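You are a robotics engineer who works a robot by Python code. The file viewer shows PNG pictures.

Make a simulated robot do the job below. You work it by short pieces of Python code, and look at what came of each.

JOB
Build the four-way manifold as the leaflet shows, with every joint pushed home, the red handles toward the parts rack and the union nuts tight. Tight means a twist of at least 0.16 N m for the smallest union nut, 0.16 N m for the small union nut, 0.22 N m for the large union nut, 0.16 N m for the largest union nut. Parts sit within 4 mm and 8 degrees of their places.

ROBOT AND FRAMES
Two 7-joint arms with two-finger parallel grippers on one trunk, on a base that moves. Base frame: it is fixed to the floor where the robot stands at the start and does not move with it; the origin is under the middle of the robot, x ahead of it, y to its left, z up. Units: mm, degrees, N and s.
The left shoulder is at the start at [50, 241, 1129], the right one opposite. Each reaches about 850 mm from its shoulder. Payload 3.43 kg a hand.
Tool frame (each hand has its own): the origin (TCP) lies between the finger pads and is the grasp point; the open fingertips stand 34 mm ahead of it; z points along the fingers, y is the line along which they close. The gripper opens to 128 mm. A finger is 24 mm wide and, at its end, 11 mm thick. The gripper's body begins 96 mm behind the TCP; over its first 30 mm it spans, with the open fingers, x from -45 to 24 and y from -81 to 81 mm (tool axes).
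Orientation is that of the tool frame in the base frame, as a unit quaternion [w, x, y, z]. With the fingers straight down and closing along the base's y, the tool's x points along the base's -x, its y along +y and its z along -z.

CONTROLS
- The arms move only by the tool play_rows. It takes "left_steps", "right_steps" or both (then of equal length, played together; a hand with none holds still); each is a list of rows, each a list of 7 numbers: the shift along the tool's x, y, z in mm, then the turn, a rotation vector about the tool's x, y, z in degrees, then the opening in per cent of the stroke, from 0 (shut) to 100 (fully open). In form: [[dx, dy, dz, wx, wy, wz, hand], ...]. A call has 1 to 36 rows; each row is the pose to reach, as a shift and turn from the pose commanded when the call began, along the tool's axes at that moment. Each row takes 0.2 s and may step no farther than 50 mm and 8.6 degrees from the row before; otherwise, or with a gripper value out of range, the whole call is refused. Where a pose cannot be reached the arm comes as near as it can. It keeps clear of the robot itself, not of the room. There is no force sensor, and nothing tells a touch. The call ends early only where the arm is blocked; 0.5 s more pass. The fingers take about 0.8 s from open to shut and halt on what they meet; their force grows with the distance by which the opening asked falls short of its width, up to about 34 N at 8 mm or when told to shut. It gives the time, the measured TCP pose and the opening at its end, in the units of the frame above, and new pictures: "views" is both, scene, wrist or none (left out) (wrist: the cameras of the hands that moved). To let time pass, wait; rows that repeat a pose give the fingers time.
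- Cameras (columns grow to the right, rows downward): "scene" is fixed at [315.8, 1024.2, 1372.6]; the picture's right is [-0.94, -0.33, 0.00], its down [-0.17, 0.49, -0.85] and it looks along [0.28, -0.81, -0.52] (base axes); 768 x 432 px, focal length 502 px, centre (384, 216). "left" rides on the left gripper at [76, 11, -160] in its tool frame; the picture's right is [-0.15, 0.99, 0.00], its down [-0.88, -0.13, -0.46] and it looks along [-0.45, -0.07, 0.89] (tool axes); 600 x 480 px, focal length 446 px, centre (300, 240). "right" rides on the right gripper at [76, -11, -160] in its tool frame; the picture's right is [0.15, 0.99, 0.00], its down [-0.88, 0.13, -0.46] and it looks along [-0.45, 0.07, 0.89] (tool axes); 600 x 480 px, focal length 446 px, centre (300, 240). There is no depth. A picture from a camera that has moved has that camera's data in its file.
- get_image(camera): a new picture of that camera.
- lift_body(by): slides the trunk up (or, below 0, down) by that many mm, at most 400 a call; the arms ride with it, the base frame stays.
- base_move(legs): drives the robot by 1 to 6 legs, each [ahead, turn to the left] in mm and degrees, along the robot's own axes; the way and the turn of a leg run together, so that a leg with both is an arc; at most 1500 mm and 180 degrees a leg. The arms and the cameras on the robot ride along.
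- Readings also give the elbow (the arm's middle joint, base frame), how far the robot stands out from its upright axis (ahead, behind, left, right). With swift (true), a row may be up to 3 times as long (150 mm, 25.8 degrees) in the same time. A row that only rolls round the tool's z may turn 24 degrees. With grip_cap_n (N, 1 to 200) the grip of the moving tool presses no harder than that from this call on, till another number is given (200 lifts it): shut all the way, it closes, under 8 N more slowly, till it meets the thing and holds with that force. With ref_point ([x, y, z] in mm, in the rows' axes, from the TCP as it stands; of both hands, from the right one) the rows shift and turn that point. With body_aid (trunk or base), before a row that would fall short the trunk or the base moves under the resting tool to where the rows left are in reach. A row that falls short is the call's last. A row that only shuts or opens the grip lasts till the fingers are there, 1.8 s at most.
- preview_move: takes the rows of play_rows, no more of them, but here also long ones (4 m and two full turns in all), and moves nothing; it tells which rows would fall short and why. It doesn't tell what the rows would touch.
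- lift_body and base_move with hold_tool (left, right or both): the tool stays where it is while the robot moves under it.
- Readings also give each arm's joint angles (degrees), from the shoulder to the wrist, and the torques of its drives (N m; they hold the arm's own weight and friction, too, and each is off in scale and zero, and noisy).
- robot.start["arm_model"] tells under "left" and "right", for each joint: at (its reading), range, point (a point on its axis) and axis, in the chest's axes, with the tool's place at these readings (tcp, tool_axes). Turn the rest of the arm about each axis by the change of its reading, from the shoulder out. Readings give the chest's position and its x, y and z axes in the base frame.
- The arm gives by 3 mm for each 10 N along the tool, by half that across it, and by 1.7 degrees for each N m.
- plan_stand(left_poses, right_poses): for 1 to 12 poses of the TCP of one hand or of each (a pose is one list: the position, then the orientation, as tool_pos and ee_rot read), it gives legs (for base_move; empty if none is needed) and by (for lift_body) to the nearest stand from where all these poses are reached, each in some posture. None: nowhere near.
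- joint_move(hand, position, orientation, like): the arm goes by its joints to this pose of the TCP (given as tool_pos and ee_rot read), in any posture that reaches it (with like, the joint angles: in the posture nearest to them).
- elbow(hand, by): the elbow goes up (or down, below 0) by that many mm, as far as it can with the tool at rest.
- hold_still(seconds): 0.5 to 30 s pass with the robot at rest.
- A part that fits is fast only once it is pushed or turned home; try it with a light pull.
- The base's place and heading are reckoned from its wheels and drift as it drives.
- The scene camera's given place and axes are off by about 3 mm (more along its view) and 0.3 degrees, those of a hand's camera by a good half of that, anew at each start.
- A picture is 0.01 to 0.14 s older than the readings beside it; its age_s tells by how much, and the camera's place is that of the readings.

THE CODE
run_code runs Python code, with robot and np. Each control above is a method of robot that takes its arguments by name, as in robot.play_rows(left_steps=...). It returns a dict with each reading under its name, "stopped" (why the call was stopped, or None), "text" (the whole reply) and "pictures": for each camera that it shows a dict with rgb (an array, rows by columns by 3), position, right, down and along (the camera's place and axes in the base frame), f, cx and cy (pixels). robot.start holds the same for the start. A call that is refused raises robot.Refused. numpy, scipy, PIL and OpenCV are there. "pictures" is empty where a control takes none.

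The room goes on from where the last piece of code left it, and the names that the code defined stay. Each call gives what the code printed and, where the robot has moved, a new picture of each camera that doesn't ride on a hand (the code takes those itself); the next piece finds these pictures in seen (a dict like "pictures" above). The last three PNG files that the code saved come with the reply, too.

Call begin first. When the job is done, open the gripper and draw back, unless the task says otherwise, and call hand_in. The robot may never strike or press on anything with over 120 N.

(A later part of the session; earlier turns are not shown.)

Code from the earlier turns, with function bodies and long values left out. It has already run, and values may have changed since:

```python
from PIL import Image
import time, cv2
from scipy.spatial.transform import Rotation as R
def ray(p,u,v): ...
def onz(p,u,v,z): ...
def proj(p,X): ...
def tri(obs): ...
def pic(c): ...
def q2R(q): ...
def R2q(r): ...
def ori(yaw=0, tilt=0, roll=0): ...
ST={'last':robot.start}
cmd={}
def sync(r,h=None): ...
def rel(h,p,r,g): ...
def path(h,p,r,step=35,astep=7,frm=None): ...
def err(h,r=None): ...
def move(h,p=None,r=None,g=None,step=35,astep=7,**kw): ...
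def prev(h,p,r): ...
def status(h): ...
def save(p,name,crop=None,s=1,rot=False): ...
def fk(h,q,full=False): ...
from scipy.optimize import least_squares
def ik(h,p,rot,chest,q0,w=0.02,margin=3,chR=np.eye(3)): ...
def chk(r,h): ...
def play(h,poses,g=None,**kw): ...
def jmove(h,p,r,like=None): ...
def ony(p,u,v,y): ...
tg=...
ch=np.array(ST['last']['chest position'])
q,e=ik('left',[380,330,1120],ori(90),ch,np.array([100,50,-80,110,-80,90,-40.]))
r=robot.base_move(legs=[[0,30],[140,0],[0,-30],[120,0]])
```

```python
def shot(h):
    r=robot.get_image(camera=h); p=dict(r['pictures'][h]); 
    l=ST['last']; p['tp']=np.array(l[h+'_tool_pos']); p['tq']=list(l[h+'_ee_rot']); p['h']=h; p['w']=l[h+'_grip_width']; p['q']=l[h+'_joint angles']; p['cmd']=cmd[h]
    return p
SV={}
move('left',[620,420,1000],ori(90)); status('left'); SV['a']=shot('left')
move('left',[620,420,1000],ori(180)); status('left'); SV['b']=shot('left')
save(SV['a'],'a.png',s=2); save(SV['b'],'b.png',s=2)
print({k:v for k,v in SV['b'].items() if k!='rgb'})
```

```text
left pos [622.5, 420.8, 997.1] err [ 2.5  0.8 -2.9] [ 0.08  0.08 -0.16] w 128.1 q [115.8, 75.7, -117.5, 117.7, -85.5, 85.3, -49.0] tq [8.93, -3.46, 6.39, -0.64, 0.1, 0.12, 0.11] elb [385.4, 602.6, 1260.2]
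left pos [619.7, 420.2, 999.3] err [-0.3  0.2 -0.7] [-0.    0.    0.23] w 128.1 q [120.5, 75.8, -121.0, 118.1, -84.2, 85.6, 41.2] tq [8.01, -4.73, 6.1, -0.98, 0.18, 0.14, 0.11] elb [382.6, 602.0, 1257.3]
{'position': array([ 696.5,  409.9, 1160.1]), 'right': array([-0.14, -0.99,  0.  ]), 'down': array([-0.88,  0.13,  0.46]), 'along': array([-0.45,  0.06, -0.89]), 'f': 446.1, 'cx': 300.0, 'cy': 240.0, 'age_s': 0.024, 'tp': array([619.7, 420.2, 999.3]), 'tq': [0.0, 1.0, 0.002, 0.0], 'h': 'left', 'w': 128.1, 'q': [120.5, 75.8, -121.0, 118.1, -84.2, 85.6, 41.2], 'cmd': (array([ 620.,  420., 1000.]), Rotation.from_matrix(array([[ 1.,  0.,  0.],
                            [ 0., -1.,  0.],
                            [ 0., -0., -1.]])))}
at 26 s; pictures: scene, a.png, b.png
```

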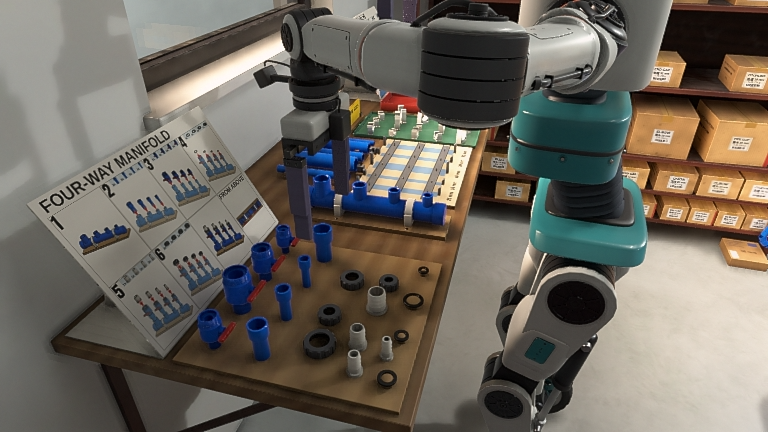

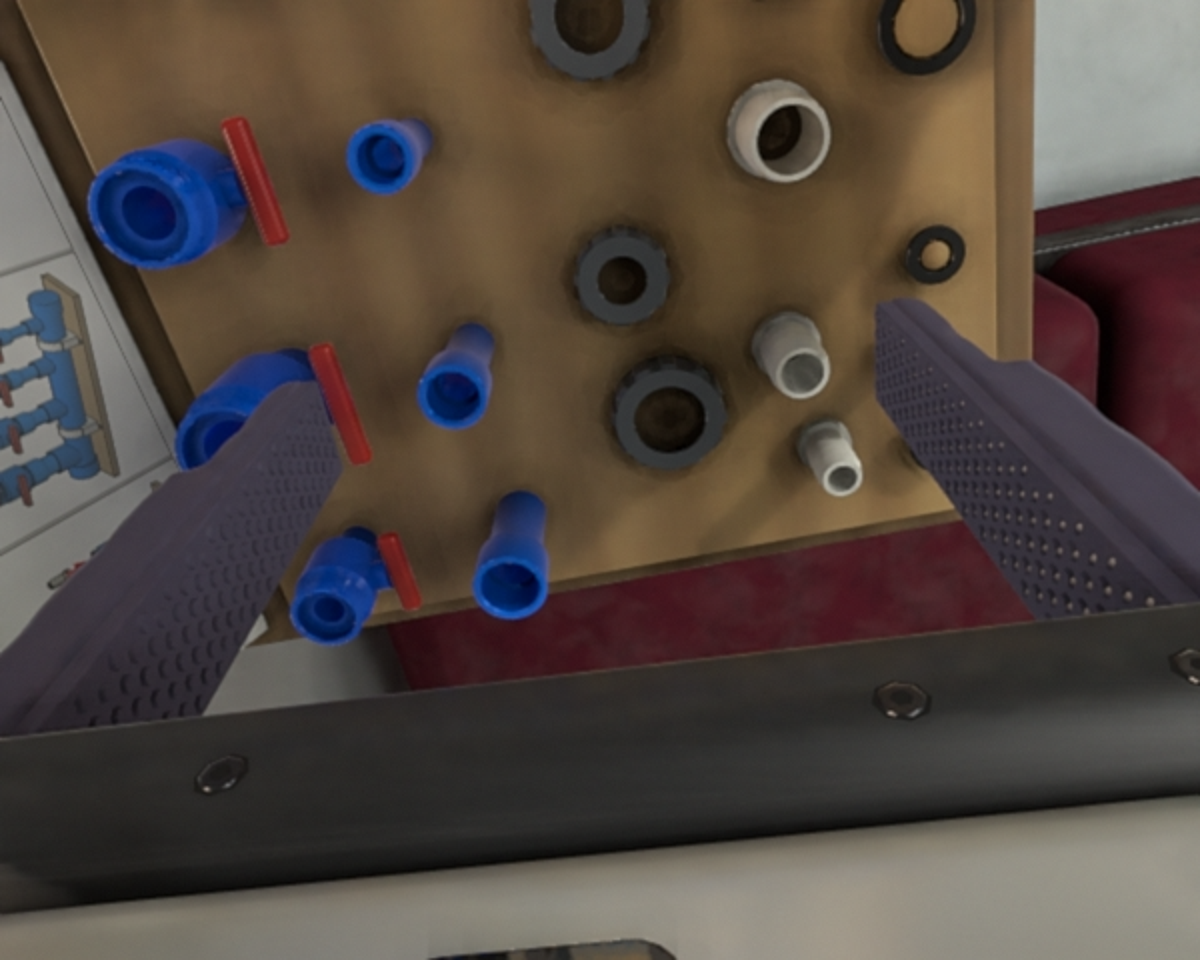

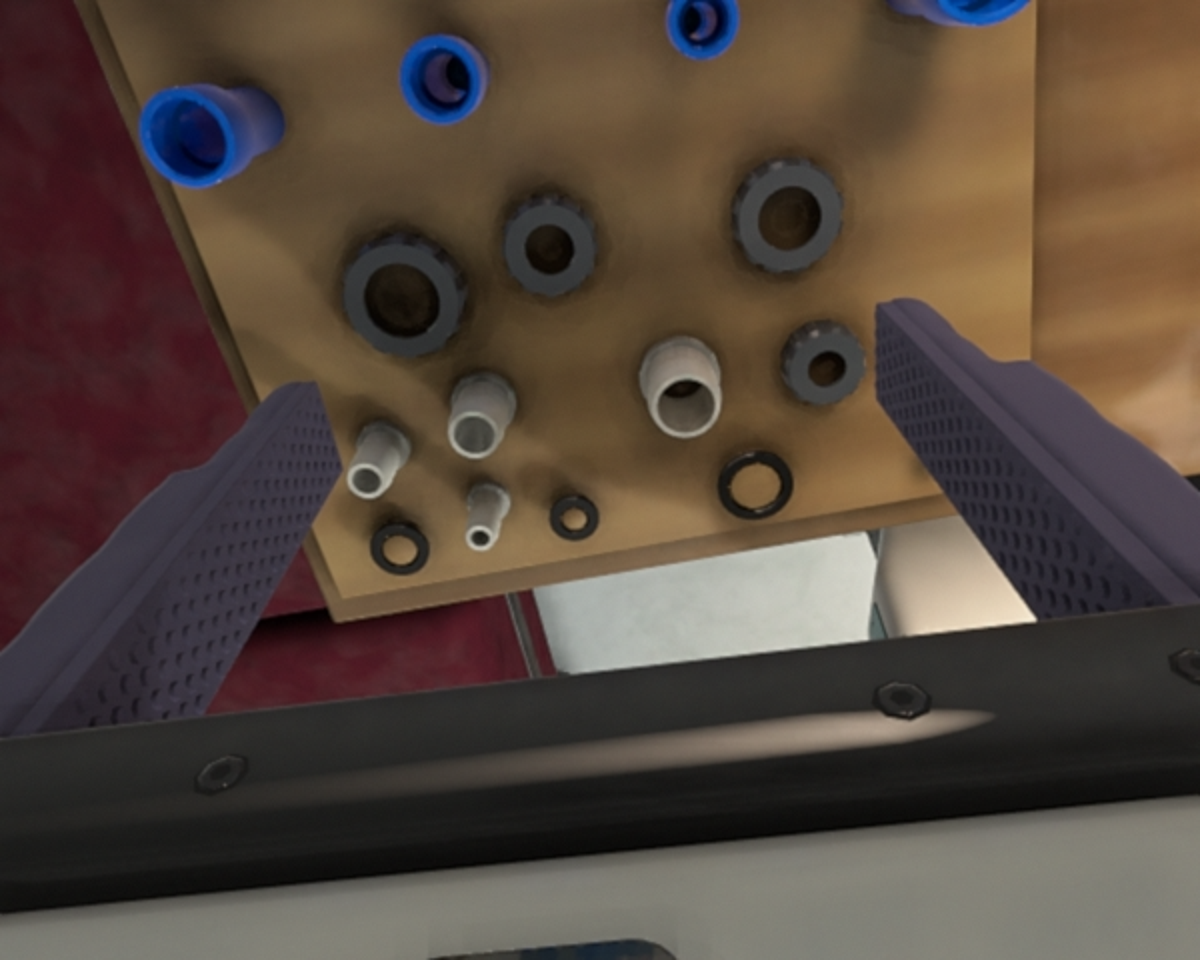

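```python
move('left',[620,420,1000],ori(270)); SV['c']=shot('left')
move('left',[580,400,960],ori(270)); SV['d']=shot('left')
move('left',[560,400,960],ori(180)); SV['e']=shot('left')
move('left',[560,440,960],ori(90)); SV['f']=shot('left')
move('left',[600,420,960],ori(10)); SV['g']=shot('left'); status('left')
def camR(p): return np.array([p['right'],p['down'],p['along']]).T
for k,p in SV.items():
    Rt=q2R(p['tq']); print(k,Rt.inv().apply(p['position']-p['tp']),(Rt.inv()*R.from_matrix(camR(p))).as_rotvec(degrees=True), '| vs cmd',p['cmd'][1].inv().apply(p['position']-p['cmd'][0]),(p['cmd'][1].inv()*R.from_matrix(camR(p))).as_rotvec(degrees=True))
for i in range(3):
    r=robot.get_image(camera='left'); print(r['pictures']['left']['position'],r['pictures']['left']['along'].tolist(),list(r.keys()))
for i in range(3):
    r=robot.hold_still(seconds=0.5); print(r['left_tool_pos'],r['left_ee_rot'],r['left_joint torques'],robot.get_image(camera='left')['pictures']['left']['position'])
Image.fromarray(np.vstack([np.hstack([SV['c']['rgb'],SV['d']['rgb']]),np.hstack([SV['e']['rgb'],SV['f']['rgb']])])).save('a.png')
save(SV['g'],'b.png',s=2)
```

```text
left pos [599.6, 420.2, 959.7] err [-0.4  0.2 -0.3] [ 0.12 -0.1   0.1 ] w 128.1 q [100.9, 80.1, -108.6, 122.4, -92.9, 82.4, -126.8] tq [8.51, -2.58, 6.33, -0.45, 0.24, 0.17, 0.04] elb [369.7, 609.5, 1236.0]
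a [  76.1    10.11 -158.59] [-20.21 -23.08  96.42] | vs cmd [  75.5    7.6 -155.6] [-20.31 -23.11  96.59]
b [  76.76   10.61 -160.8 ] [-20.14 -23.33  96.33] | vs cmd [  76.5   10.1 -160.1] [-20.18 -23.27  96.11]
c [  74.77   10.75 -159.18] [-20.   -23.21  96.58] | vs cmd [  74.5   11.  -160.3] [-20.04 -23.01  96.29]
d [  74.82   11.16 -159.36] [-19.99 -23.35  96.6 ] | vs cmd [  75.8   11.9 -159. ] [-19.99 -23.06  96.5 ]
e [  76.81   11.18 -159.49] [-20.19 -23.24  96.37] | vs cmd [  76.2   11.3 -159.8] [-19.67 -23.43  96.16]
f [  76.48   11.68 -159.03] [-20.15 -23.22  96.44] | vs cmd [  76.    10.9 -159.8] [-20.16 -23.35  96.41]
g [  75.97   10.94 -160.65] [-20.12 -23.22  96.34] | vs cmd [  76.69   10.78 -160.2 ] [-20.32 -23.2   96.26]
[ 522.6  417.3 1120.2] [0.4576, 0.0164, -0.889] ['stopped', 'text', 'taken', 'pictures']
[ 522.6  417.3 1120.2] [0.4576, 0.0164, -0.889] ['stopped', 'text', 'taken', 'pictures']
[ 522.6  417.3 1120.2] [0.4576, 0.0164, -0.889] ['stopped', 'text', 'taken', 'pictures']
[600.1, 420.9, 961.9] [0.0, -0.088, 0.996, 0.001] [7.64, -2.17, 5.73, -0.18, 0.13, 0.09, 0.1] [ 523.5  416.6 1121.3]
[600.1, 420.9, 961.8] [0.0, -0.088, 0.996, 0.001] [7.64, -1.95, 5.94, -0.09, 0.18, 0.1, 0.06] [ 523.5  416.5 1121.3]
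[600.1, 420.9, 961.8] [0.0, -0.088, 0.996, 0.001] [7.73, -1.64, 5.62, -0.05, 0.2, 0.09, 0.04] [ 523.5  416.5 1121.3]
at 40 s; pictures: scene, a.png, b.png
```

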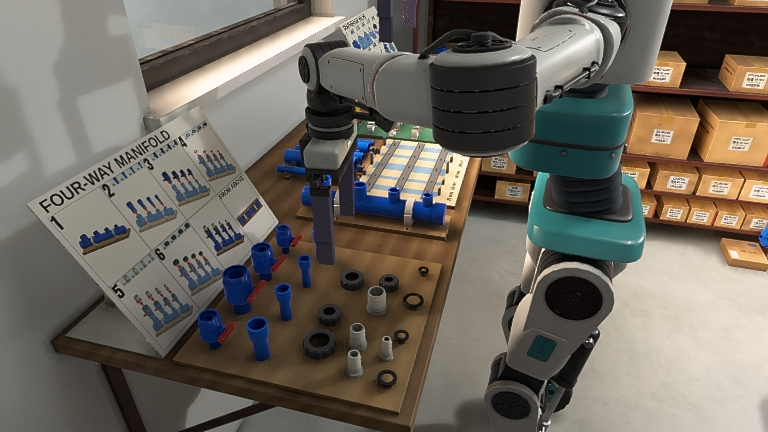

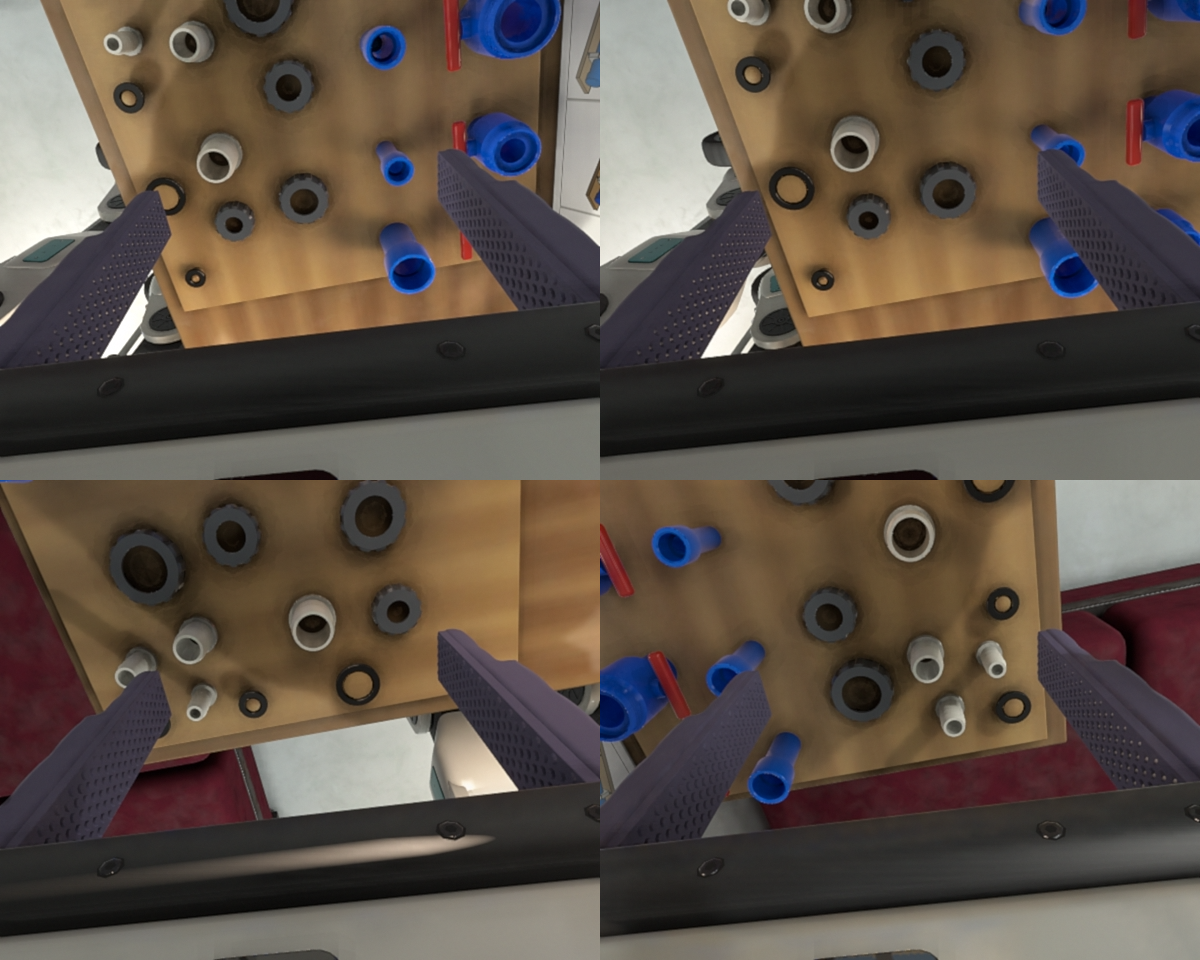

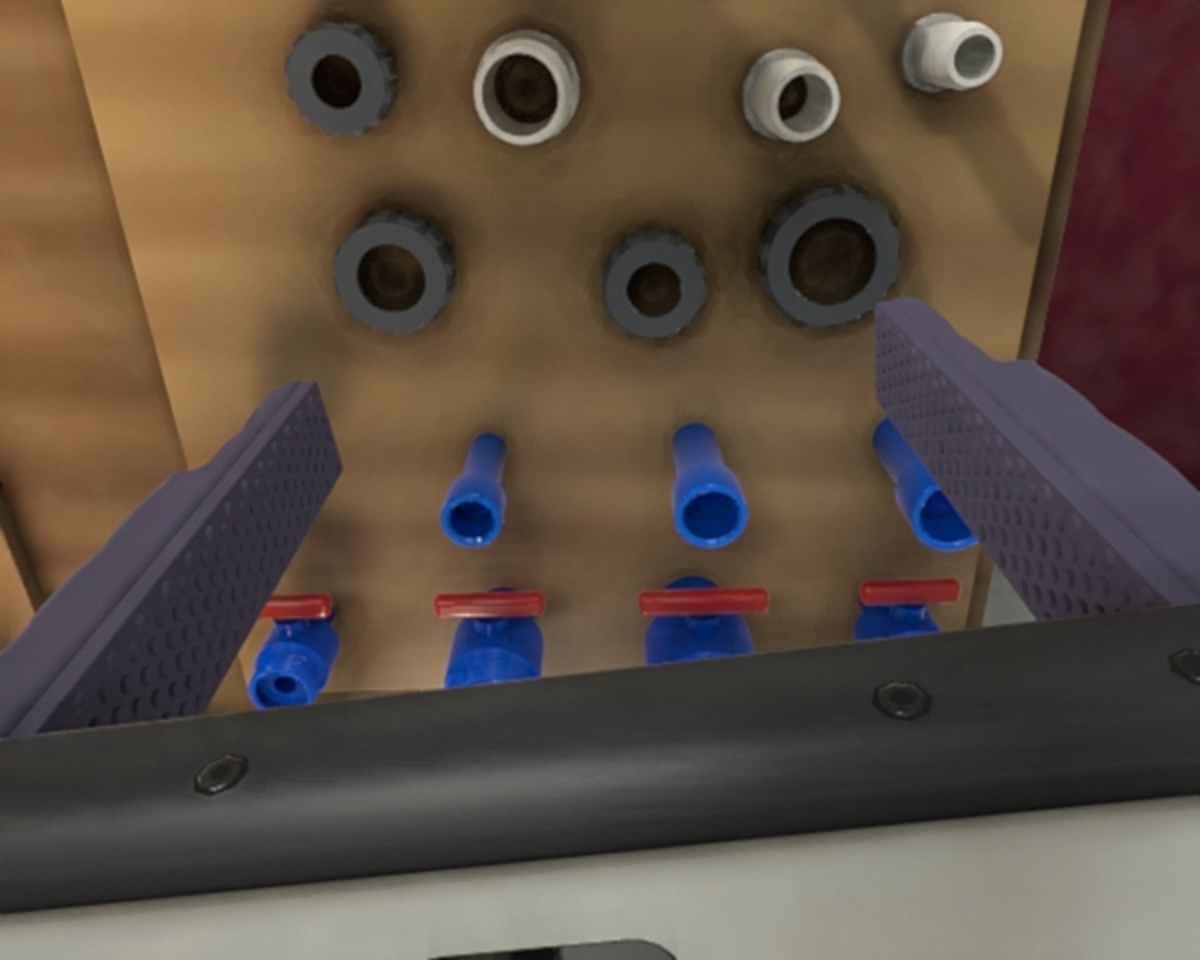

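```python
ob={'b':(2,dict(n4=(402,300),n2=(549,250),n3=(789,217),n1=(827,369),t4=(688,407),t3=(475,434),t2=(366,481),t1=(481,538),s4=(755,484),s2=(574,517),s3=(400,548),r3=(188,136),r2=(444,79),r1=(703,22))),
'g':(2,dict(n4=(832,262),n2=(655,290),n3=(390,278),n1=(336,82),t4=(521,97),t3=(806,104),t2=(974,56),r1=(472,519),r2=(711,517),v1=(283,684))),
'c':(1,dict(n2=(288,86),n3=(305,201),n1=(234,224),t4=(217,166),t3=(187,43),t1=(114,42),s2=(129,98),s1=(195,277),r2=(384,46),r1=(398,170),r4=(411,272),v3=(517,151),v4=(526,15))),
'a':(2,dict(n2=(621,280),n4=(670,420),t4=(793,140),t3=(803,374),t2=(842,479),s2=(935,254),s4=(927,26),r1=(382,158),r2=(454,397),r3=(511,585),v3=(140,213),v2=(327,611))),
'd':(1,dict(s1=(222,279),s4=(192,188),s2=(152,74),r4=(471,273))),
'f':(1,dict(s3=(412,226),s2=(402,123),r3=(169,303),t1=(395,189)))}
P0={}
for n in sorted({n for s,d in ob.values() for n in d}):
    o=[(SV[k],d[n][0]/s,d[n][1]/s) for k,(s,d) in ob.items() if n in d]
    if len(o)>1:
        X,res=tri(o); P0[n]=X; print(n,X,[r.tolist() for r in res])
```

```text
n1 [544.4  327.98 779.97] [[0.6, -0.5], [1.6, 0.1], [-0.3, 0.7]]
n2 [614.86 442.96 779.27] [[0.5, -1.0], [0.7, 0.2], [0.7, 0.4], [1.7, 0.2]]
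n3 [613.45 341.11 778.37] [[1.1, -0.5], [1.5, 0.3], [-0.6, 0.3]]
n4 [602.29 509.94 779.23] [[0.5, -0.5], [0.7, 0.5], [0.7, -0.2]]
r1 [691.66 375.4  826.52] [[0.9, -0.7], [0.8, -0.1], [0.5, 0.4], [1.1, 0.3]]
r2 [686.52 465.36 828.68] [[-0.8, 0.4], [0.8, -0.6], [1.6, 1.2], [0.5, -0.4]]
r3 [682.17 555.74 827.7 ] [[2.2, -1.3], [-0.1, -0.7], [1.1, 2.6]]
r4 [701.99 269.34 808.12] [[-0.0, 0.3], [0.0, -0.4]]
s1 [485.46 263.38 756.3 ] [[-0.0, 0.2], [0.0, -0.2]]
s2 [481.93 452.63 775.21] [[1.1, -0.2], [0.4, -0.2], [1.0, -0.2], [2.3, -0.3], [1.5, 1.3]]
s3 [477.74 541.84 775.51] [[1.2, -1.0], [0.9, 1.6]]
s4 [487.95 364.05 777.12] [[-0.1, 0.6], [0.4, -0.7], [1.0, -0.6]]
t1 [494.6  494.34 804.18] [[0.2, -1.4], [0.6, 1.5], [1.9, 1.8]]
t2 [529.76 539.74 802.55] [[0.6, -1.0], [1.0, 1.2], [1.5, -0.2]]
t3 [545.63 486.98 802.78] [[-0.1, -0.9], [0.3, 1.2], [-1.4, 0.2], [0.4, -0.4]]
t4 [546.16 393.37 805.44] [[0.0, -0.9], [0.2, 1.2], [-2.0, 0.2], [-0.4, -0.4]]
v3 [779.56 379.68 832.23] [[0.4, 0.1], [0.5, -0.1]]
at 40 s; pictures: none, as the robot has not moved
```

```python
def cropat(p,X,half=45,s=4):
    u,v=proj(p,X); 
    M=np.array([[s,0,-(u-half)*s],[0,s,-(v-half)*s]],float)
    return cv2.warpAffine(p['rgb'],M,(2*half*s,2*half*s),flags=cv2.INTER_CUBIC)
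def gam(a,g=0.7): return (255*(a/255.)**g).astype(np.uint8)
rows=[]
for k,ns in (('e',['n4','t4','s4','s2']),('d',['n2','t4','s4','s2']),('c',['r2','v3','r4','s1'])):
    rows.append(np.hstack([cropat(SV[k],P0[n]) for n in ns]))
Image.fromarray(gam(np.vstack(rows))).save('a.png')
```

```text
at 40 s; pictures: a.png
```

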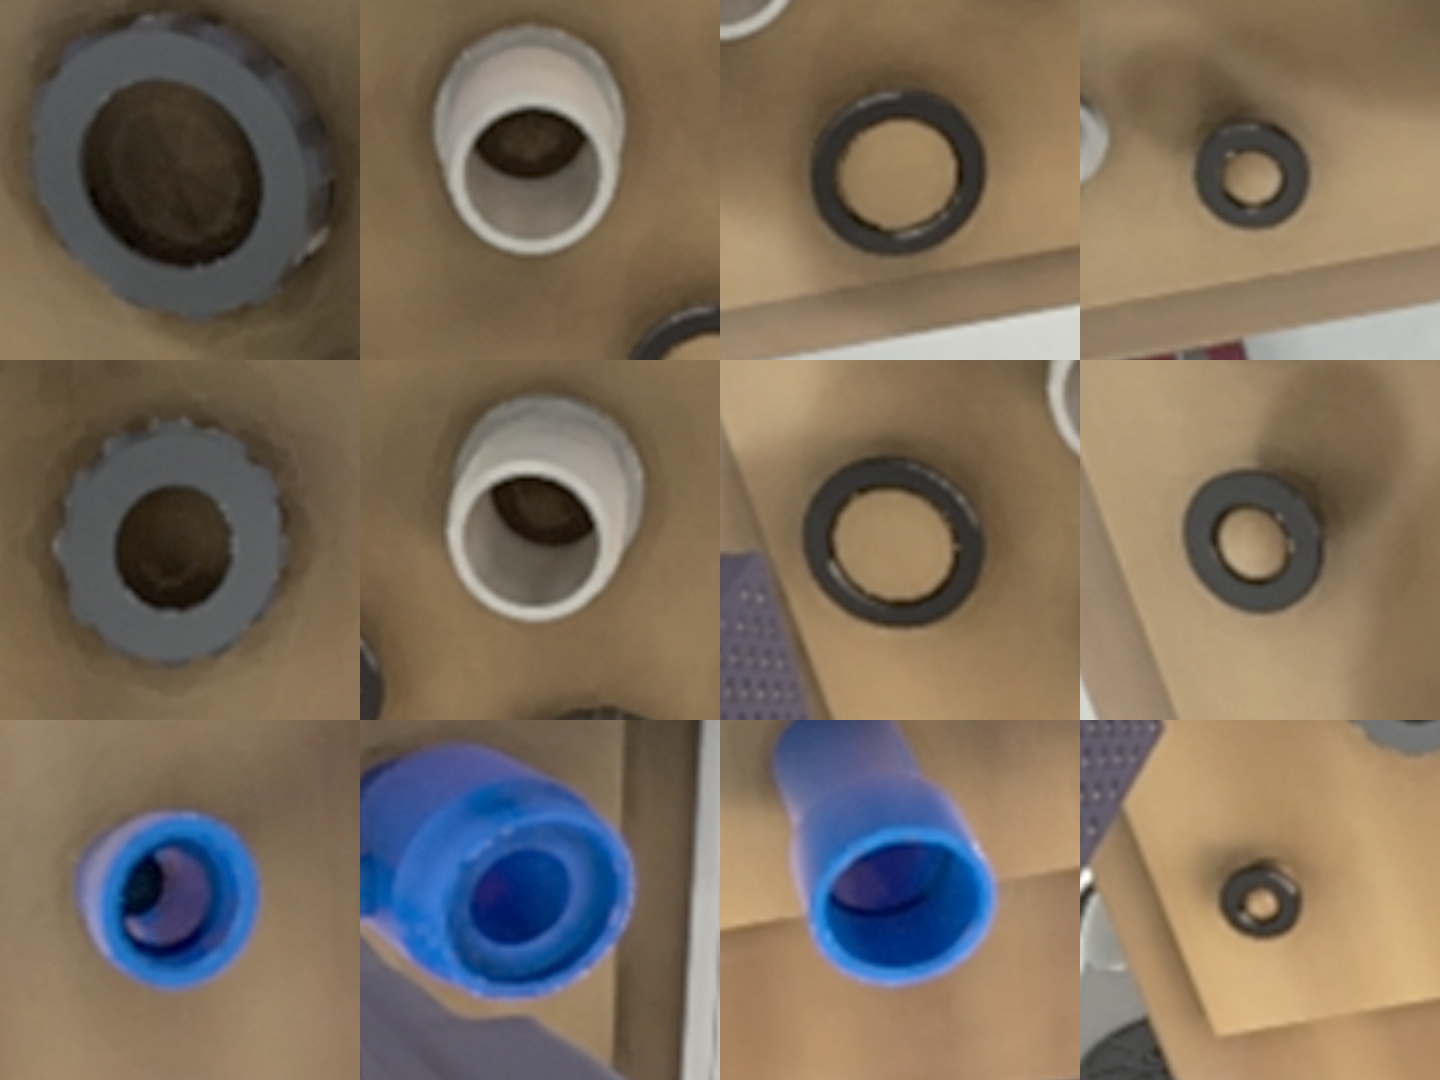

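```python
from scipy.ndimage import map_coordinates, gaussian_filter
# nominal camera-in-tool from averages
def nominal(pl):
    ts=[];rs=[]
    for p in pl:
        Rt=q2R(p['tq']); ts.append(Rt.inv().apply(p['position']-p['tp'])); rs.append(Rt.inv()*R.from_matrix(camR(p)))
    return np.mean(ts,0),R.concatenate(rs).mean()
def nomcam(h):
    s=1 if h=='left' else -1
    a=np.radians(s*8.4); 
    return None
t_,r_=nominal(SV.values()); print(t_,r_.as_matrix().T)
NOM={'left':(np.array([76.,11.,-160.]),r_)}
NOM['left']=(np.array([75.9,11.1,-159.8]),r_)
CAL={'left':np.zeros(7),'right':np.zeros(7)}
def toolpose(p):
    # mean of the tool reading and the pose implied by the camera reading
    tn,rn=NOM[p['h']]
    r1=q2R(p['tq']); r2=R.from_matrix(camR(p))*rn.inv()
    rr=R.concatenate([r1,r2]).mean()
    return (p['tp']+p['position']-rr.apply(tn))/2, rr
def cam(p,cal=None,d=None):
    tn,rn=NOM[p['h']]; cal=CAL[p['h']] if cal is None else cal
    if 'T' not in p: p['T']=toolpose(p)
    P,Rt=p['T']
    if d is not None: P=P+d[:3]; Rt=R.from_rotvec(d[3:],degrees=True)*Rt
    Rc=(Rt*R.from_rotvec(cal[3:6],degrees=True)*rn).as_matrix()
    return dict(rgb=p['rgb'],position=P+Rt.apply(tn+cal[:3]),right=Rc[:,0],down=Rc[:,1],along=Rc[:,2],f=p['f']*(1+cal[6]/1000),cx=p['cx']-0.5,cy=p['cy']-0.5)
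MASK=np.ones((480,600),np.uint8)
for poly in ([(0,322),(90,232),(138,186),(162,186),(176,235),(105,362),(0,375)],[(433,146),(465,146),(520,177),(600,240),(600,310),(515,315),(433,203)],[(0,363),(600,297),(600,480),(0,480)]):
    cv2.fillPoly(MASK,[np.array(poly)],0)
def circ(c,r,n=48,a0=0,a1=360):
    a=np.radians(np.linspace(a0,a1,n,endpoint=(a1-a0)!=360)); return np.stack([c[0]+r*np.cos(a),c[1]+r*np.sin(a),np.full(n,c[2])],1)
def edges(C,c,r,pol,win=3.,n=48,chan=None,mask=None,thr=4):
    img=C['rgb'].astype(float); g=img.mean(2) if chan is None else img@np.array(chan,float)
    U=proj(C,circ(c,r,n)); U2=proj(C,circ(c,r+0.5,n)); T=np.roll(U,-1,0)-np.roll(U,1,0)
    N=np.stack([T[:,1],-T[:,0]],1); N/=np.linalg.norm(N,axis=1)[:,None]; N*=np.sign(((U2-U)*N).sum(1))[:,None]
    s=np.arange(-win-1,win+1.01,0.25); out=[]
    for u,nn in zip(U,N):
        if not(6<u[0]<g.shape[1]-6 and 6<u[1]<g.shape[0]-6): continue
        if mask is not None and not mask[int(u[1]),int(u[0])]: continue
        tt=np.array([-nn[1],nn[0]]); pr=0
        for o in(-0.7,0,0.7):
            q=u+o*tt+s[:,None]*nn; pr=pr+map_coordinates(g,[q[:,1],q[:,0]],order=1)/3
        d=np.gradient(gaussian_filter(pr,2.0),s); d=np.abs(d) if pol==0 else d*pol
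        i=4+np.argmax(d[4:-4])
        if d[i]<thr or i==4 or i==len(s)-5: continue
        den=d[i-1]-2*d[i]+d[i+1]; off=0.5*(d[i-1]-d[i+1])/den if den<0 else 0
        out.append(u+nn*(s[i]+off*0.25))
    return np.array(out).reshape(-1,2)
def cres(C,c,r,E):
    d=np.array(C['along'])+np.outer((E[:,0]-C['cx'])/C['f'],C['right'])+np.outer((E[:,1]-C['cy'])/C['f'],C['down'])
    t=(c[2]-C['position'][2])/d[:,2]; X=C['position']+d*t[:,None]
    return (np.hypot(X[:,0]-c[0],X[:,1]-c[1])-r)*C['f']/t
F={'n1':[*P0['n1'],9.],'n2':[*P0['n2'],11.],'n3':[*P0['n3'],13.5],'n4':[*P0['n4'],17.],'r1':[*P0['r1'],8.],'r2':[*P0['r2'],10.],'r3':[*P0['r3'],12.5]}
F={k:np.array(v) for k,v in F.items()}
def BA(F,views,h,win,fitcal=True,chan={},pol={}):
    names=list(F); ob=[]
    for i,p in enumerate(views):
        C=cam(p,d=p.get('d'))
        for j,n in enumerate(names):
            E=edges(C,F[n][:3],F[n][3],pol.get(n,1),win,mask=MASK if h=='left' else MASKR,chan=(0,.6,.6) if n[0] in 'rvo' else None)
            if len(E)>20: ob.append((i,j,E))
    def f(x):
        cal=x[:7] if fitcal else CAL[h]; Fs=x[7:7+4*len(names)].reshape(-1,4); D=x[7+4*len(names):].reshape(-1,6)
        Cs=[cam(p,cal,D[i]) for i,p in enumerate(views)]
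        res=[cres(Cs[i],Fs[j,:3],Fs[j,3],E)/0.6 for i,j,E in ob]
        res=[np.sign(r)*np.sqrt(2*(np.sqrt(1+r*r)-1)) for r in res]
        return np.concatenate(res+[x[:7]/[2,2,2,.25,.25,.25,.5],(D/[.4,.4,.4,.08,.08,.08]).ravel()])
    x0=np.r_[CAL[h],np.concatenate([F[n] for n in names]),np.concatenate([p.get('d',np.zeros(6)) for p in views])]
    s=least_squares(f,x0,diff_step=None,x_scale='jac')
    x=s.x
    if fitcal: CAL[h]=x[:7]
    for j,n in enumerate(names): F[n]=x[7+4*j:11+4*j]
    for i,p in enumerate(views): p['d']=x[7+4*len(names)+6*i:][:6]
    cov=np.linalg.pinv(s.jac.T@s.jac)
    return len(ob),np.sqrt(np.mean(s.fun**2))*0.6,np.sqrt(np.diag(cov))[:7]
for win in (4,3,2): print(BA(F,list(SV.values()),'left',win),CAL['left'])
for n in F: print(n,F[n])
for k,p in SV.items(): print(k,p['d'])
```

```text
[  75.96   10.92 -159.58] [[-0.15  0.99 -0.  ]
 [-0.88 -0.13 -0.46]
 [-0.45 -0.07  0.89]]
(36, np.float64(0.23392142184947443), array([0.55, 0.45, 2.  , 0.06, 0.07, 0.21, 0.49])) [ 0.02  0.38  0.04 -0.   -0.05 -0.07 -0.09]
(37, np.float64(0.22288229823188796), array([0.54, 0.45, 2.  , 0.06, 0.07, 0.21, 0.49])) [ 0.02  0.48  0.04  0.01 -0.05 -0.08 -0.09]
(37, np.float64(0.20797862125928138), array([0.54, 0.45, 2.  , 0.06, 0.07, 0.21, 0.49])) [ 0.08  0.47  0.04  0.01 -0.06 -0.08 -0.1 ]
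n1 [545.41 328.48 782.89   8.33]
n2 [614.94 442.32 782.2   10.38]
n3 [613.48 341.98 782.53  12.91]
n4 [602.19 508.97 782.61  16.37]
r1 [691.87 375.43 828.48   8.18]
r2 [686.18 464.97 830.75  10.19]
r3 [680.77 554.35 833.46  12.58]
a [-0.18 -0.44 -0.03 -0.04  0.05  0.04]
b [ 0.25  0.1  -0.02  0.04 -0.04 -0.01]
c [-0.53  0.12 -0.16  0.03  0.06 -0.06]
d [ 0.26  0.45  0.39  0.02 -0.   -0.03]
e [-0.35 -0.36  0.11 -0.06  0.03 -0.02]
f [-0.12  0.28  0.07  0.02 -0.    0.07]
g [ 0.67 -0.15 -0.35 -0.   -0.09  0.02]
at 40 s; pictures: none, as the robot has not moved
```

```python
p=SV['g']; C=cam(p); P,Rt=p['T']
for c in ([12,-64,34],[-12,-64,34],[12,64,34],[-12,64,34]): print(c,proj(C,P+Rt.apply(c)))
def side(yaw=0,pitch=0):
    # fingers toward +y (turned by yaw, pitched down by pitch), camera on top
    return R.from_euler('z',yaw,degrees=True)*R.from_euler('x',-pitch,degrees=True)*R.from_matrix(np.array([[0,0,1],[1,0,0],[0,1,0]],float).T)
def chest():
    r=ST['last']; return np.array(r['chest position']),np.array(r['chest axes']).T
ch,chR=chest()
rng=np.random.default_rng(0)
for p in ([560,-30,920],[800,-10,920],[560,-30,1020],[800,-10,1020]):
    print(p)
    for q0 in ([40,40,-40,80,0,60,0],[40,40,-40,80,-60,60,100],[40,40,-40,80,-60,60,-100],[40,40,-40,80,90,-60,0]):
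        q,e=ik('right',p,side(),ch,np.array(q0,float),chR=chR); print('  ',q.round(),round(e,1),(chR@fk('right',q,True)[2][3]+ch).round())
save(SV['g'],'a.png',crop=(100,120,520,280),s=3.5)
```

```text
[12, -64, 34] [157.62 190.98]
[-12, -64, 34] [171.91 236.79]
[12, 64, 34] [437.1  151.32]
[-12, 64, 34] [437.43 201.04]
[560, -30, 920]
   [   0.   46.  -31.  100.  -43.   62. -106.] 0.0 [ 302. -392. 1008.]
   [ -8.  24.  -6. 100. -67.  82. -92.] 0.0 [ 263. -301.  947.]
   [   2.   48.  -35.  100.  -40.   61. -108.] 0.0 [ 308. -400. 1016.]
   [  9.  53. -46. 100. 150. -57.  65.] 0.0 [ 328. -416. 1038.]
[800, -10, 920]
   [  52.   16.  -55.   25.  -33.   86. -114.] 0.1 [ 530. -250. 1053.]
   [  48.   12.  -28.   25.  -60.   90. -110.] 0.1 [ 524. -234. 1039.]
   [  49.   14.  -38.   25.  -51.   89. -111.] 0.1 [ 526. -240. 1043.]
   [ 48.  12. -28.  25. 120. -90.  70.] 0.0 [ 524. -234. 1039.]
[560, -30, 1020]
   [ -1.  52. -21. 116. -44.  58. -90.] 0.0 [ 299. -415. 1032.]
   [ -7.  24.   2. 116. -68.  82. -72.] 0.0 [ 271. -300.  945.]
   [  5.  58. -31. 116. -35.  53. -97.] 0.0 [ 314. -434. 1060.]
   [ 16.  65. -47. 116. 157. -48.  73.] 0.0 [ 336. -451. 1096.]
[800, -10, 1020]
   [ 50.  27. -47.  55. -39.  75. -95.] 0.0 [ 508. -308. 1057.]
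   [ 43.  18. -21.  55. -63.  85. -87.] 0.0 [ 500. -266. 1023.]
   [ 47.  25. -39.  55. -47.  78. -92.] 0.0 [ 505. -297. 1046.]
   [ 47.  24. -38.  55. 133. -78.  88.] 0.0 [ 504. -295. 1044.]
at 40 s; pictures: a.png
```

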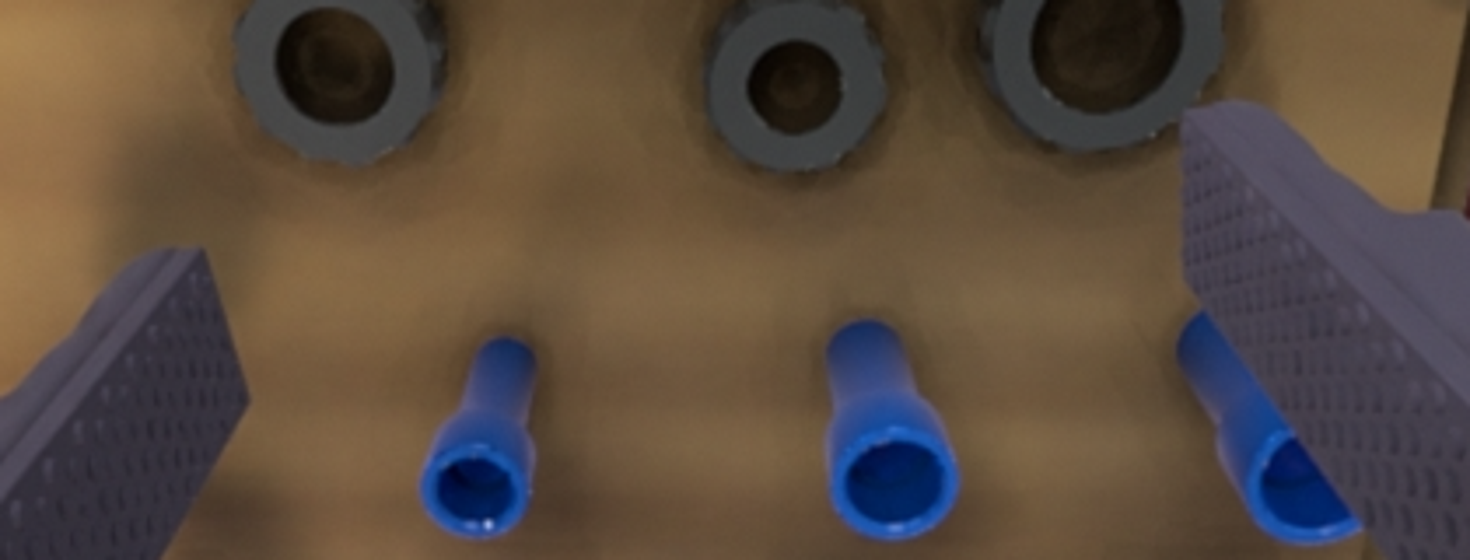

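```python
ch,chR=chest()
move('right',[600,-120,1200],ori(0))
q,e=ik('right',[620,-60,1120],side(),ch,np.array([30,65,-50,110,-25,50,-100.]),chR=chR); print(q,e)
jmove('right',[620,-60,1120],side(),like=q); status('right')
move('right',[640,-90,960],side()); status('right')
RV={}; RV['a']=shot('right'); save(RV['a'],'a.png',s=2)
```

```text
[ 35.34  68.1  -46.31 112.64 -18.91  53.55 -91.37] 0.0013944758679433373
right pos [619.7, -60.2, 1119.9] err [-0.3 -0.2 -0.1] [-0. -0. -0.] w 127.9 q [42.0, 70.0, -53.7, 112.7, -15.0, 52.9, -94.0] tq [8.03, 6.06, 5.94, 1.88, 0.83, 0.12, -0.01] elb [373.0, -461.9, 1143.1]
right pos [640.3, -92.9, 959.3] err [ 0.3 -2.9 -0.7] [ 0.17 -0.17  0.29] w 127.9 q [30.2, 57.6, -56.5, 87.2, -19.2, 67.1, -112.7] tq [9.07, 7.32, 5.0, 3.57, 0.89, 0.32, 0.05] elb [382.6, -429.9, 1075.6]
at 46 s; pictures: scene, a.png
```

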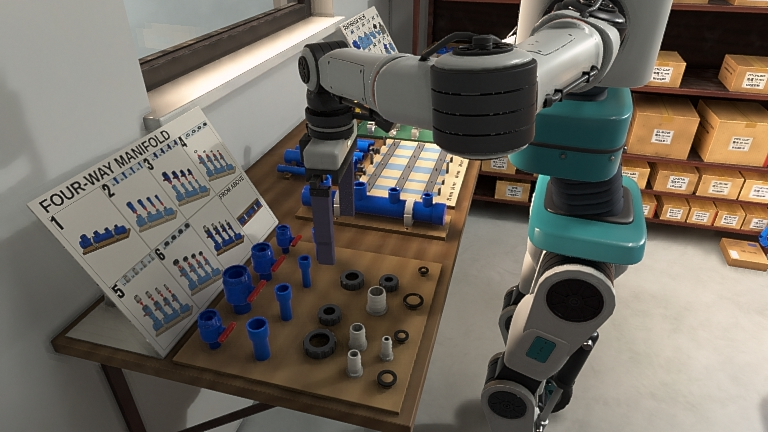

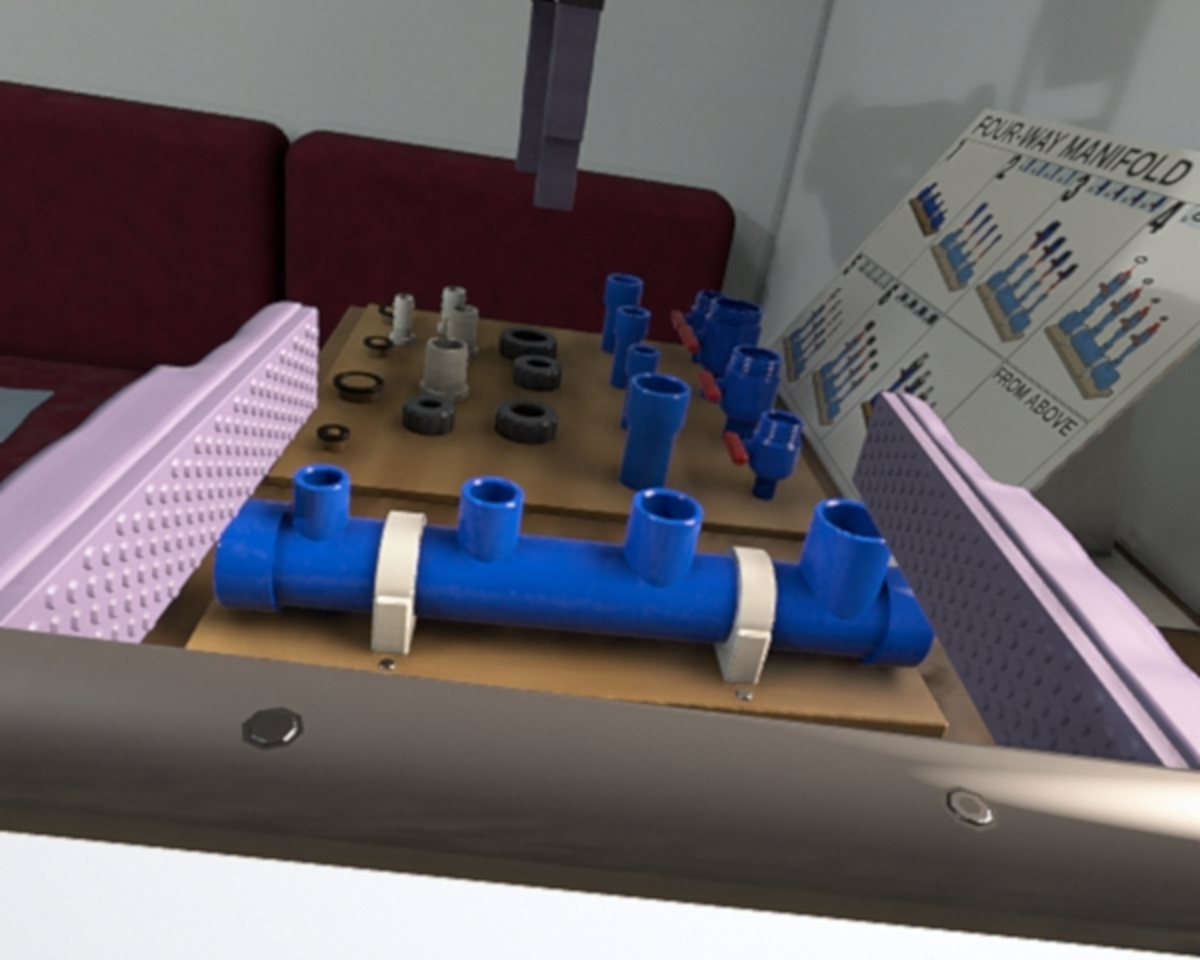

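```python
def move(h,p=None,r=None,g=None,step=35,astep=7,settle=2,**kw):
    if p is None: p=cmd[h][0]
    if r is None: r=cmd[h][1]
    ps=path(h,p,r,step,astep)
    return play(h,ps+[ps[-1]]*settle,g,**kw)
HV={}
move('left',[620,300,1000],ori(90))
move('left',[600,130,960],ori(90)); HV['a']=shot('left'); status('left')
move('left',[720,140,960],ori(90)); HV['b']=shot('left'); status('left')
move('left',[700,120,960],ori(180)); HV['c']=shot('left')
move('left',[580,110,960],ori(180)); HV['d']=shot('left')
move('left',[580,100,960],ori(265)); HV['e']=shot('left')
move('left',[730,110,960],ori(265)); HV['f']=shot('left'); status('left')
def grid(ims,nc):
    ims=list(ims); 
    while len(ims)%nc: ims.append(np.zeros_like(ims[0]))
    return np.vstack([np.hstack(ims[i:i+nc]) for i in range(0,len(ims),nc)])
Image.fromarray(grid([p['rgb'][:370] for p in HV.values()],2)).save('a.png')
```

```text
left pos [600.9, 130.5, 961.3] err [0.9 0.5 1.3] [ 0.24 -0.08  0.08] w 128.1 q [99.5, 25.6, -105.6, 116.0, -87.2, 76.2, -0.2] tq [12.94, 0.2, 6.0, -0.45, 0.17, 0.08, 0.02] elb [578.1, 419.3, 1270.2]
left pos [720.6, 139.7, 959.6] err [ 0.6 -0.3 -0.4] [0.24 0.24 0.  ] w 128.1 q [96.2, 22.2, -104.0, 89.5, -83.9, 78.8, -23.1] tq [15.6, 0.39, 6.13, -0.87, 0.1, 0.01, 0.1] elb [585.5, 403.6, 1254.6]
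left pos [732.7, 112.7, 960.2] err [2.7 2.7 0.2] [ 0.18  0.32 -0.11] w 128.1 q [113.0, 8.0, -129.7, 82.7, -58.2, 60.7, 143.6] tq [15.62, 0.5, 4.42, -2.79, 0.03, 0.03, 0.1] elb [583.3, 331.2, 1335.0]
at 61 s; pictures: scene, a.png
```

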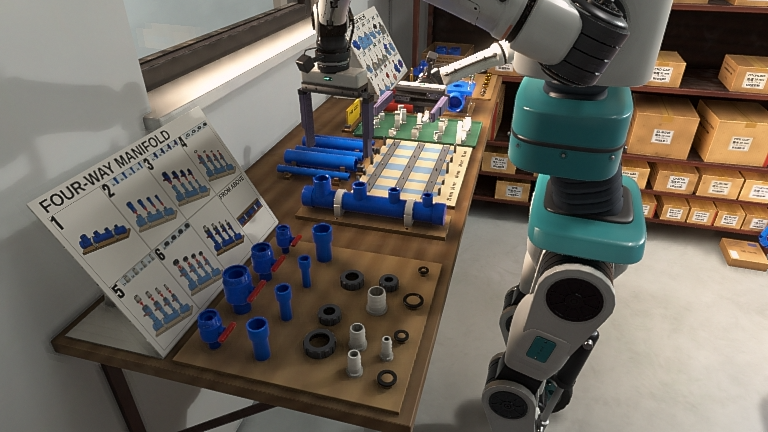

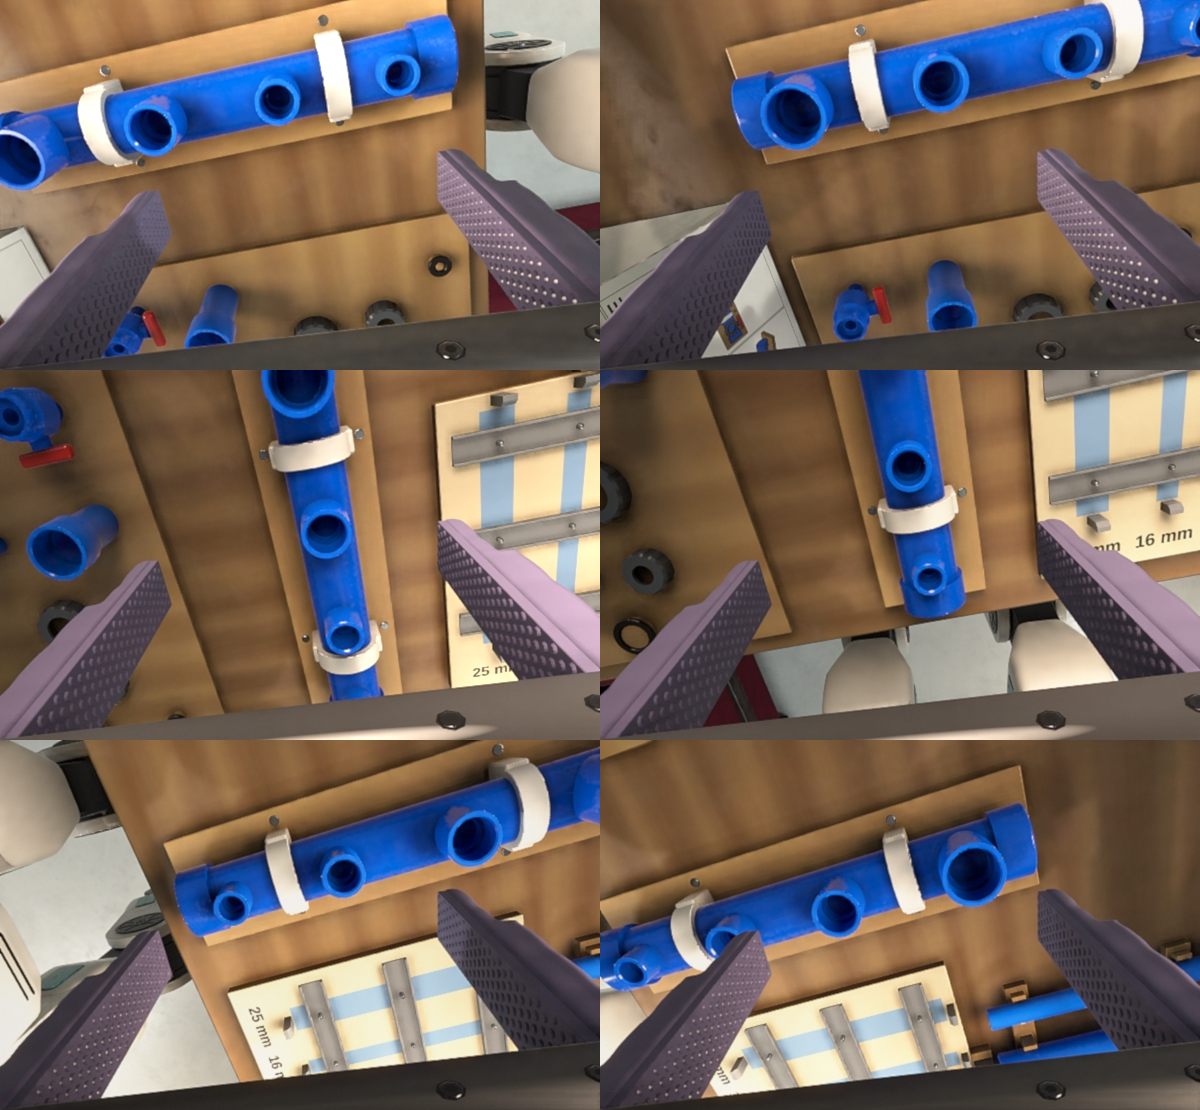

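```python
r=robot.hold_still(seconds=1); ST['last']=r; status('left'); print(r['chest position'],r['robot x, y, heading'])
ob={'a':dict(o1=(398,75),o2=(278,102),o3=(152,130),o4=(16,160)),'b':dict(o2=(478,52),o3=(341,83),o4=(194,118)),'c':dict(o3=(326,162),o2=(344,266)),'d':dict(o2=(308,96),o1=(330,209)),
'e':dict(o1=(232,168),o2=(343,135),o3=(475,98)),'f':dict(o1=(31,232),o3=(236,174),o4=(374,134))}
FO={}
for n,rr in zip(['o1','o2','o3','o4'],(8.2,10.2,12.7,16.2)):
    X,res=tri([(cam(HV[k]),*d[n]) for k,d in ob.items() if n in d]); FO[n]=np.r_[X,rr]; print(n,X,[r.tolist() for r in res])
for win in (3,2,2): print(BA(FO,list(HV.values()),'left',win,fitcal=False))
for n in FO: print(n,FO[n])
for k,p in HV.items(): print(k,p['d'])
def draw(C,circs,name=None,center=None,half=45,s=4,g=0.8,pts=[]):
    if center is None: img=cv2.resize(C['rgb'],None,fx=s,fy=s,interpolation=cv2.INTER_CUBIC); o=np.array([-0.5+0.5/s]*2)
    else: img=cropat(C,center,half,s); o=proj(C,center)-half
    img=gam(img,g).copy()
    for c,r,*col in circs:
        U=(proj(C,circ(c,r,36))-o)*s
        for u in U: cv2.circle(img,(int(round(u[0]*8)),int(round(u[1]*8))),8,col[0] if col else (255,255,0),-1,cv2.LINE_AA,3)
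    for X in pts:
        u=(proj(C,X)-o)*s; cv2.drawMarker(img,(int(round(u[0])),int(round(u[1]))),(0,255,0),cv2.MARKER_CROSS,9,1)
    if name: Image.fromarray(img).save(name)
    return img
ims=[draw(cam(HV[k],d=HV[k]['d']),[(FO[n][:3],FO[n][3])],center=FO[n][:3]) for k,n in (('a','o1'),('a','o2'),('b','o3'),('b','o4'),('e','o1'),('e','o2'),('f','o3'),('f','o4'))]
Image.fromarray(grid(ims,4)).save('a.png')
```

```text
left pos [732.8, 112.9, 960.1] err [2.8 2.9 0.1] [0.17 0.15 0.06] w 128.1 q [113.2, 8.0, -129.8, 82.9, -58.4, 60.5, 143.8] tq [15.48, 1.19, 4.75, -2.99, 0.16, 0.13, 0.04] elb [580.1, 330.1, 1336.2]
[239.1, 66.3, 1225.1] [237.5, 66.5, -0.9]
o1 [535.24  96.01 840.56] [[2.3, -0.3], [-1.3, -1.0], [0.9, 0.1], [0.5, 0.8]]
o2 [609.37 100.48 839.98] [[0.4, -1.2], [-1.5, 1.0], [-0.0, 0.6], [-0.4, 1.1], [0.8, 0.1]]
o3 [689.4  105.21 843.94] [[-0.2, -1.1], [-0.4, 0.5], [-0.7, 1.7], [-0.2, 0.5], [1.3, -0.5]]
o4 [778.9  111.25 847.41] [[-0.1, 0.1], [-0.3, -0.3], [-0.4, -0.2]]
(18, np.float64(0.307678522304064), array([2.  , 2.  , 2.  , 0.25, 0.25, 0.25, 0.5 ]))
(18, np.float64(0.3040963363161293), array([2.  , 2.  , 2.  , 0.25, 0.25, 0.25, 0.5 ]))
(18, np.float64(0.30635396954979205), array([2.  , 2.  , 2.  , 0.25, 0.25, 0.25, 0.5 ]))
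o1 [534.83  95.95 840.22   8.27]
o2 [609.52 100.34 842.26  10.2 ]
o3 [689.11 105.12 844.64  12.6 ]
o4 [779.11 110.51 847.48  16.14]
a [-0.81 -0.23 -0.25 -0.01  0.06 -0.03]
b [-0.01 -0.17  0.29 -0.02 -0.02 -0.03]
c [-0.47  0.32 -0.42  0.03  0.05  0.  ]
d [ 0.53  0.32  0.19  0.02 -0.02 -0.02]
e [ 0.46 -0.15 -0.19 -0.02 -0.04  0.01]
f [ 0.3  -0.09  0.38 -0.02  0.02  0.06]
at 62 s; pictures: scene, a.png
```

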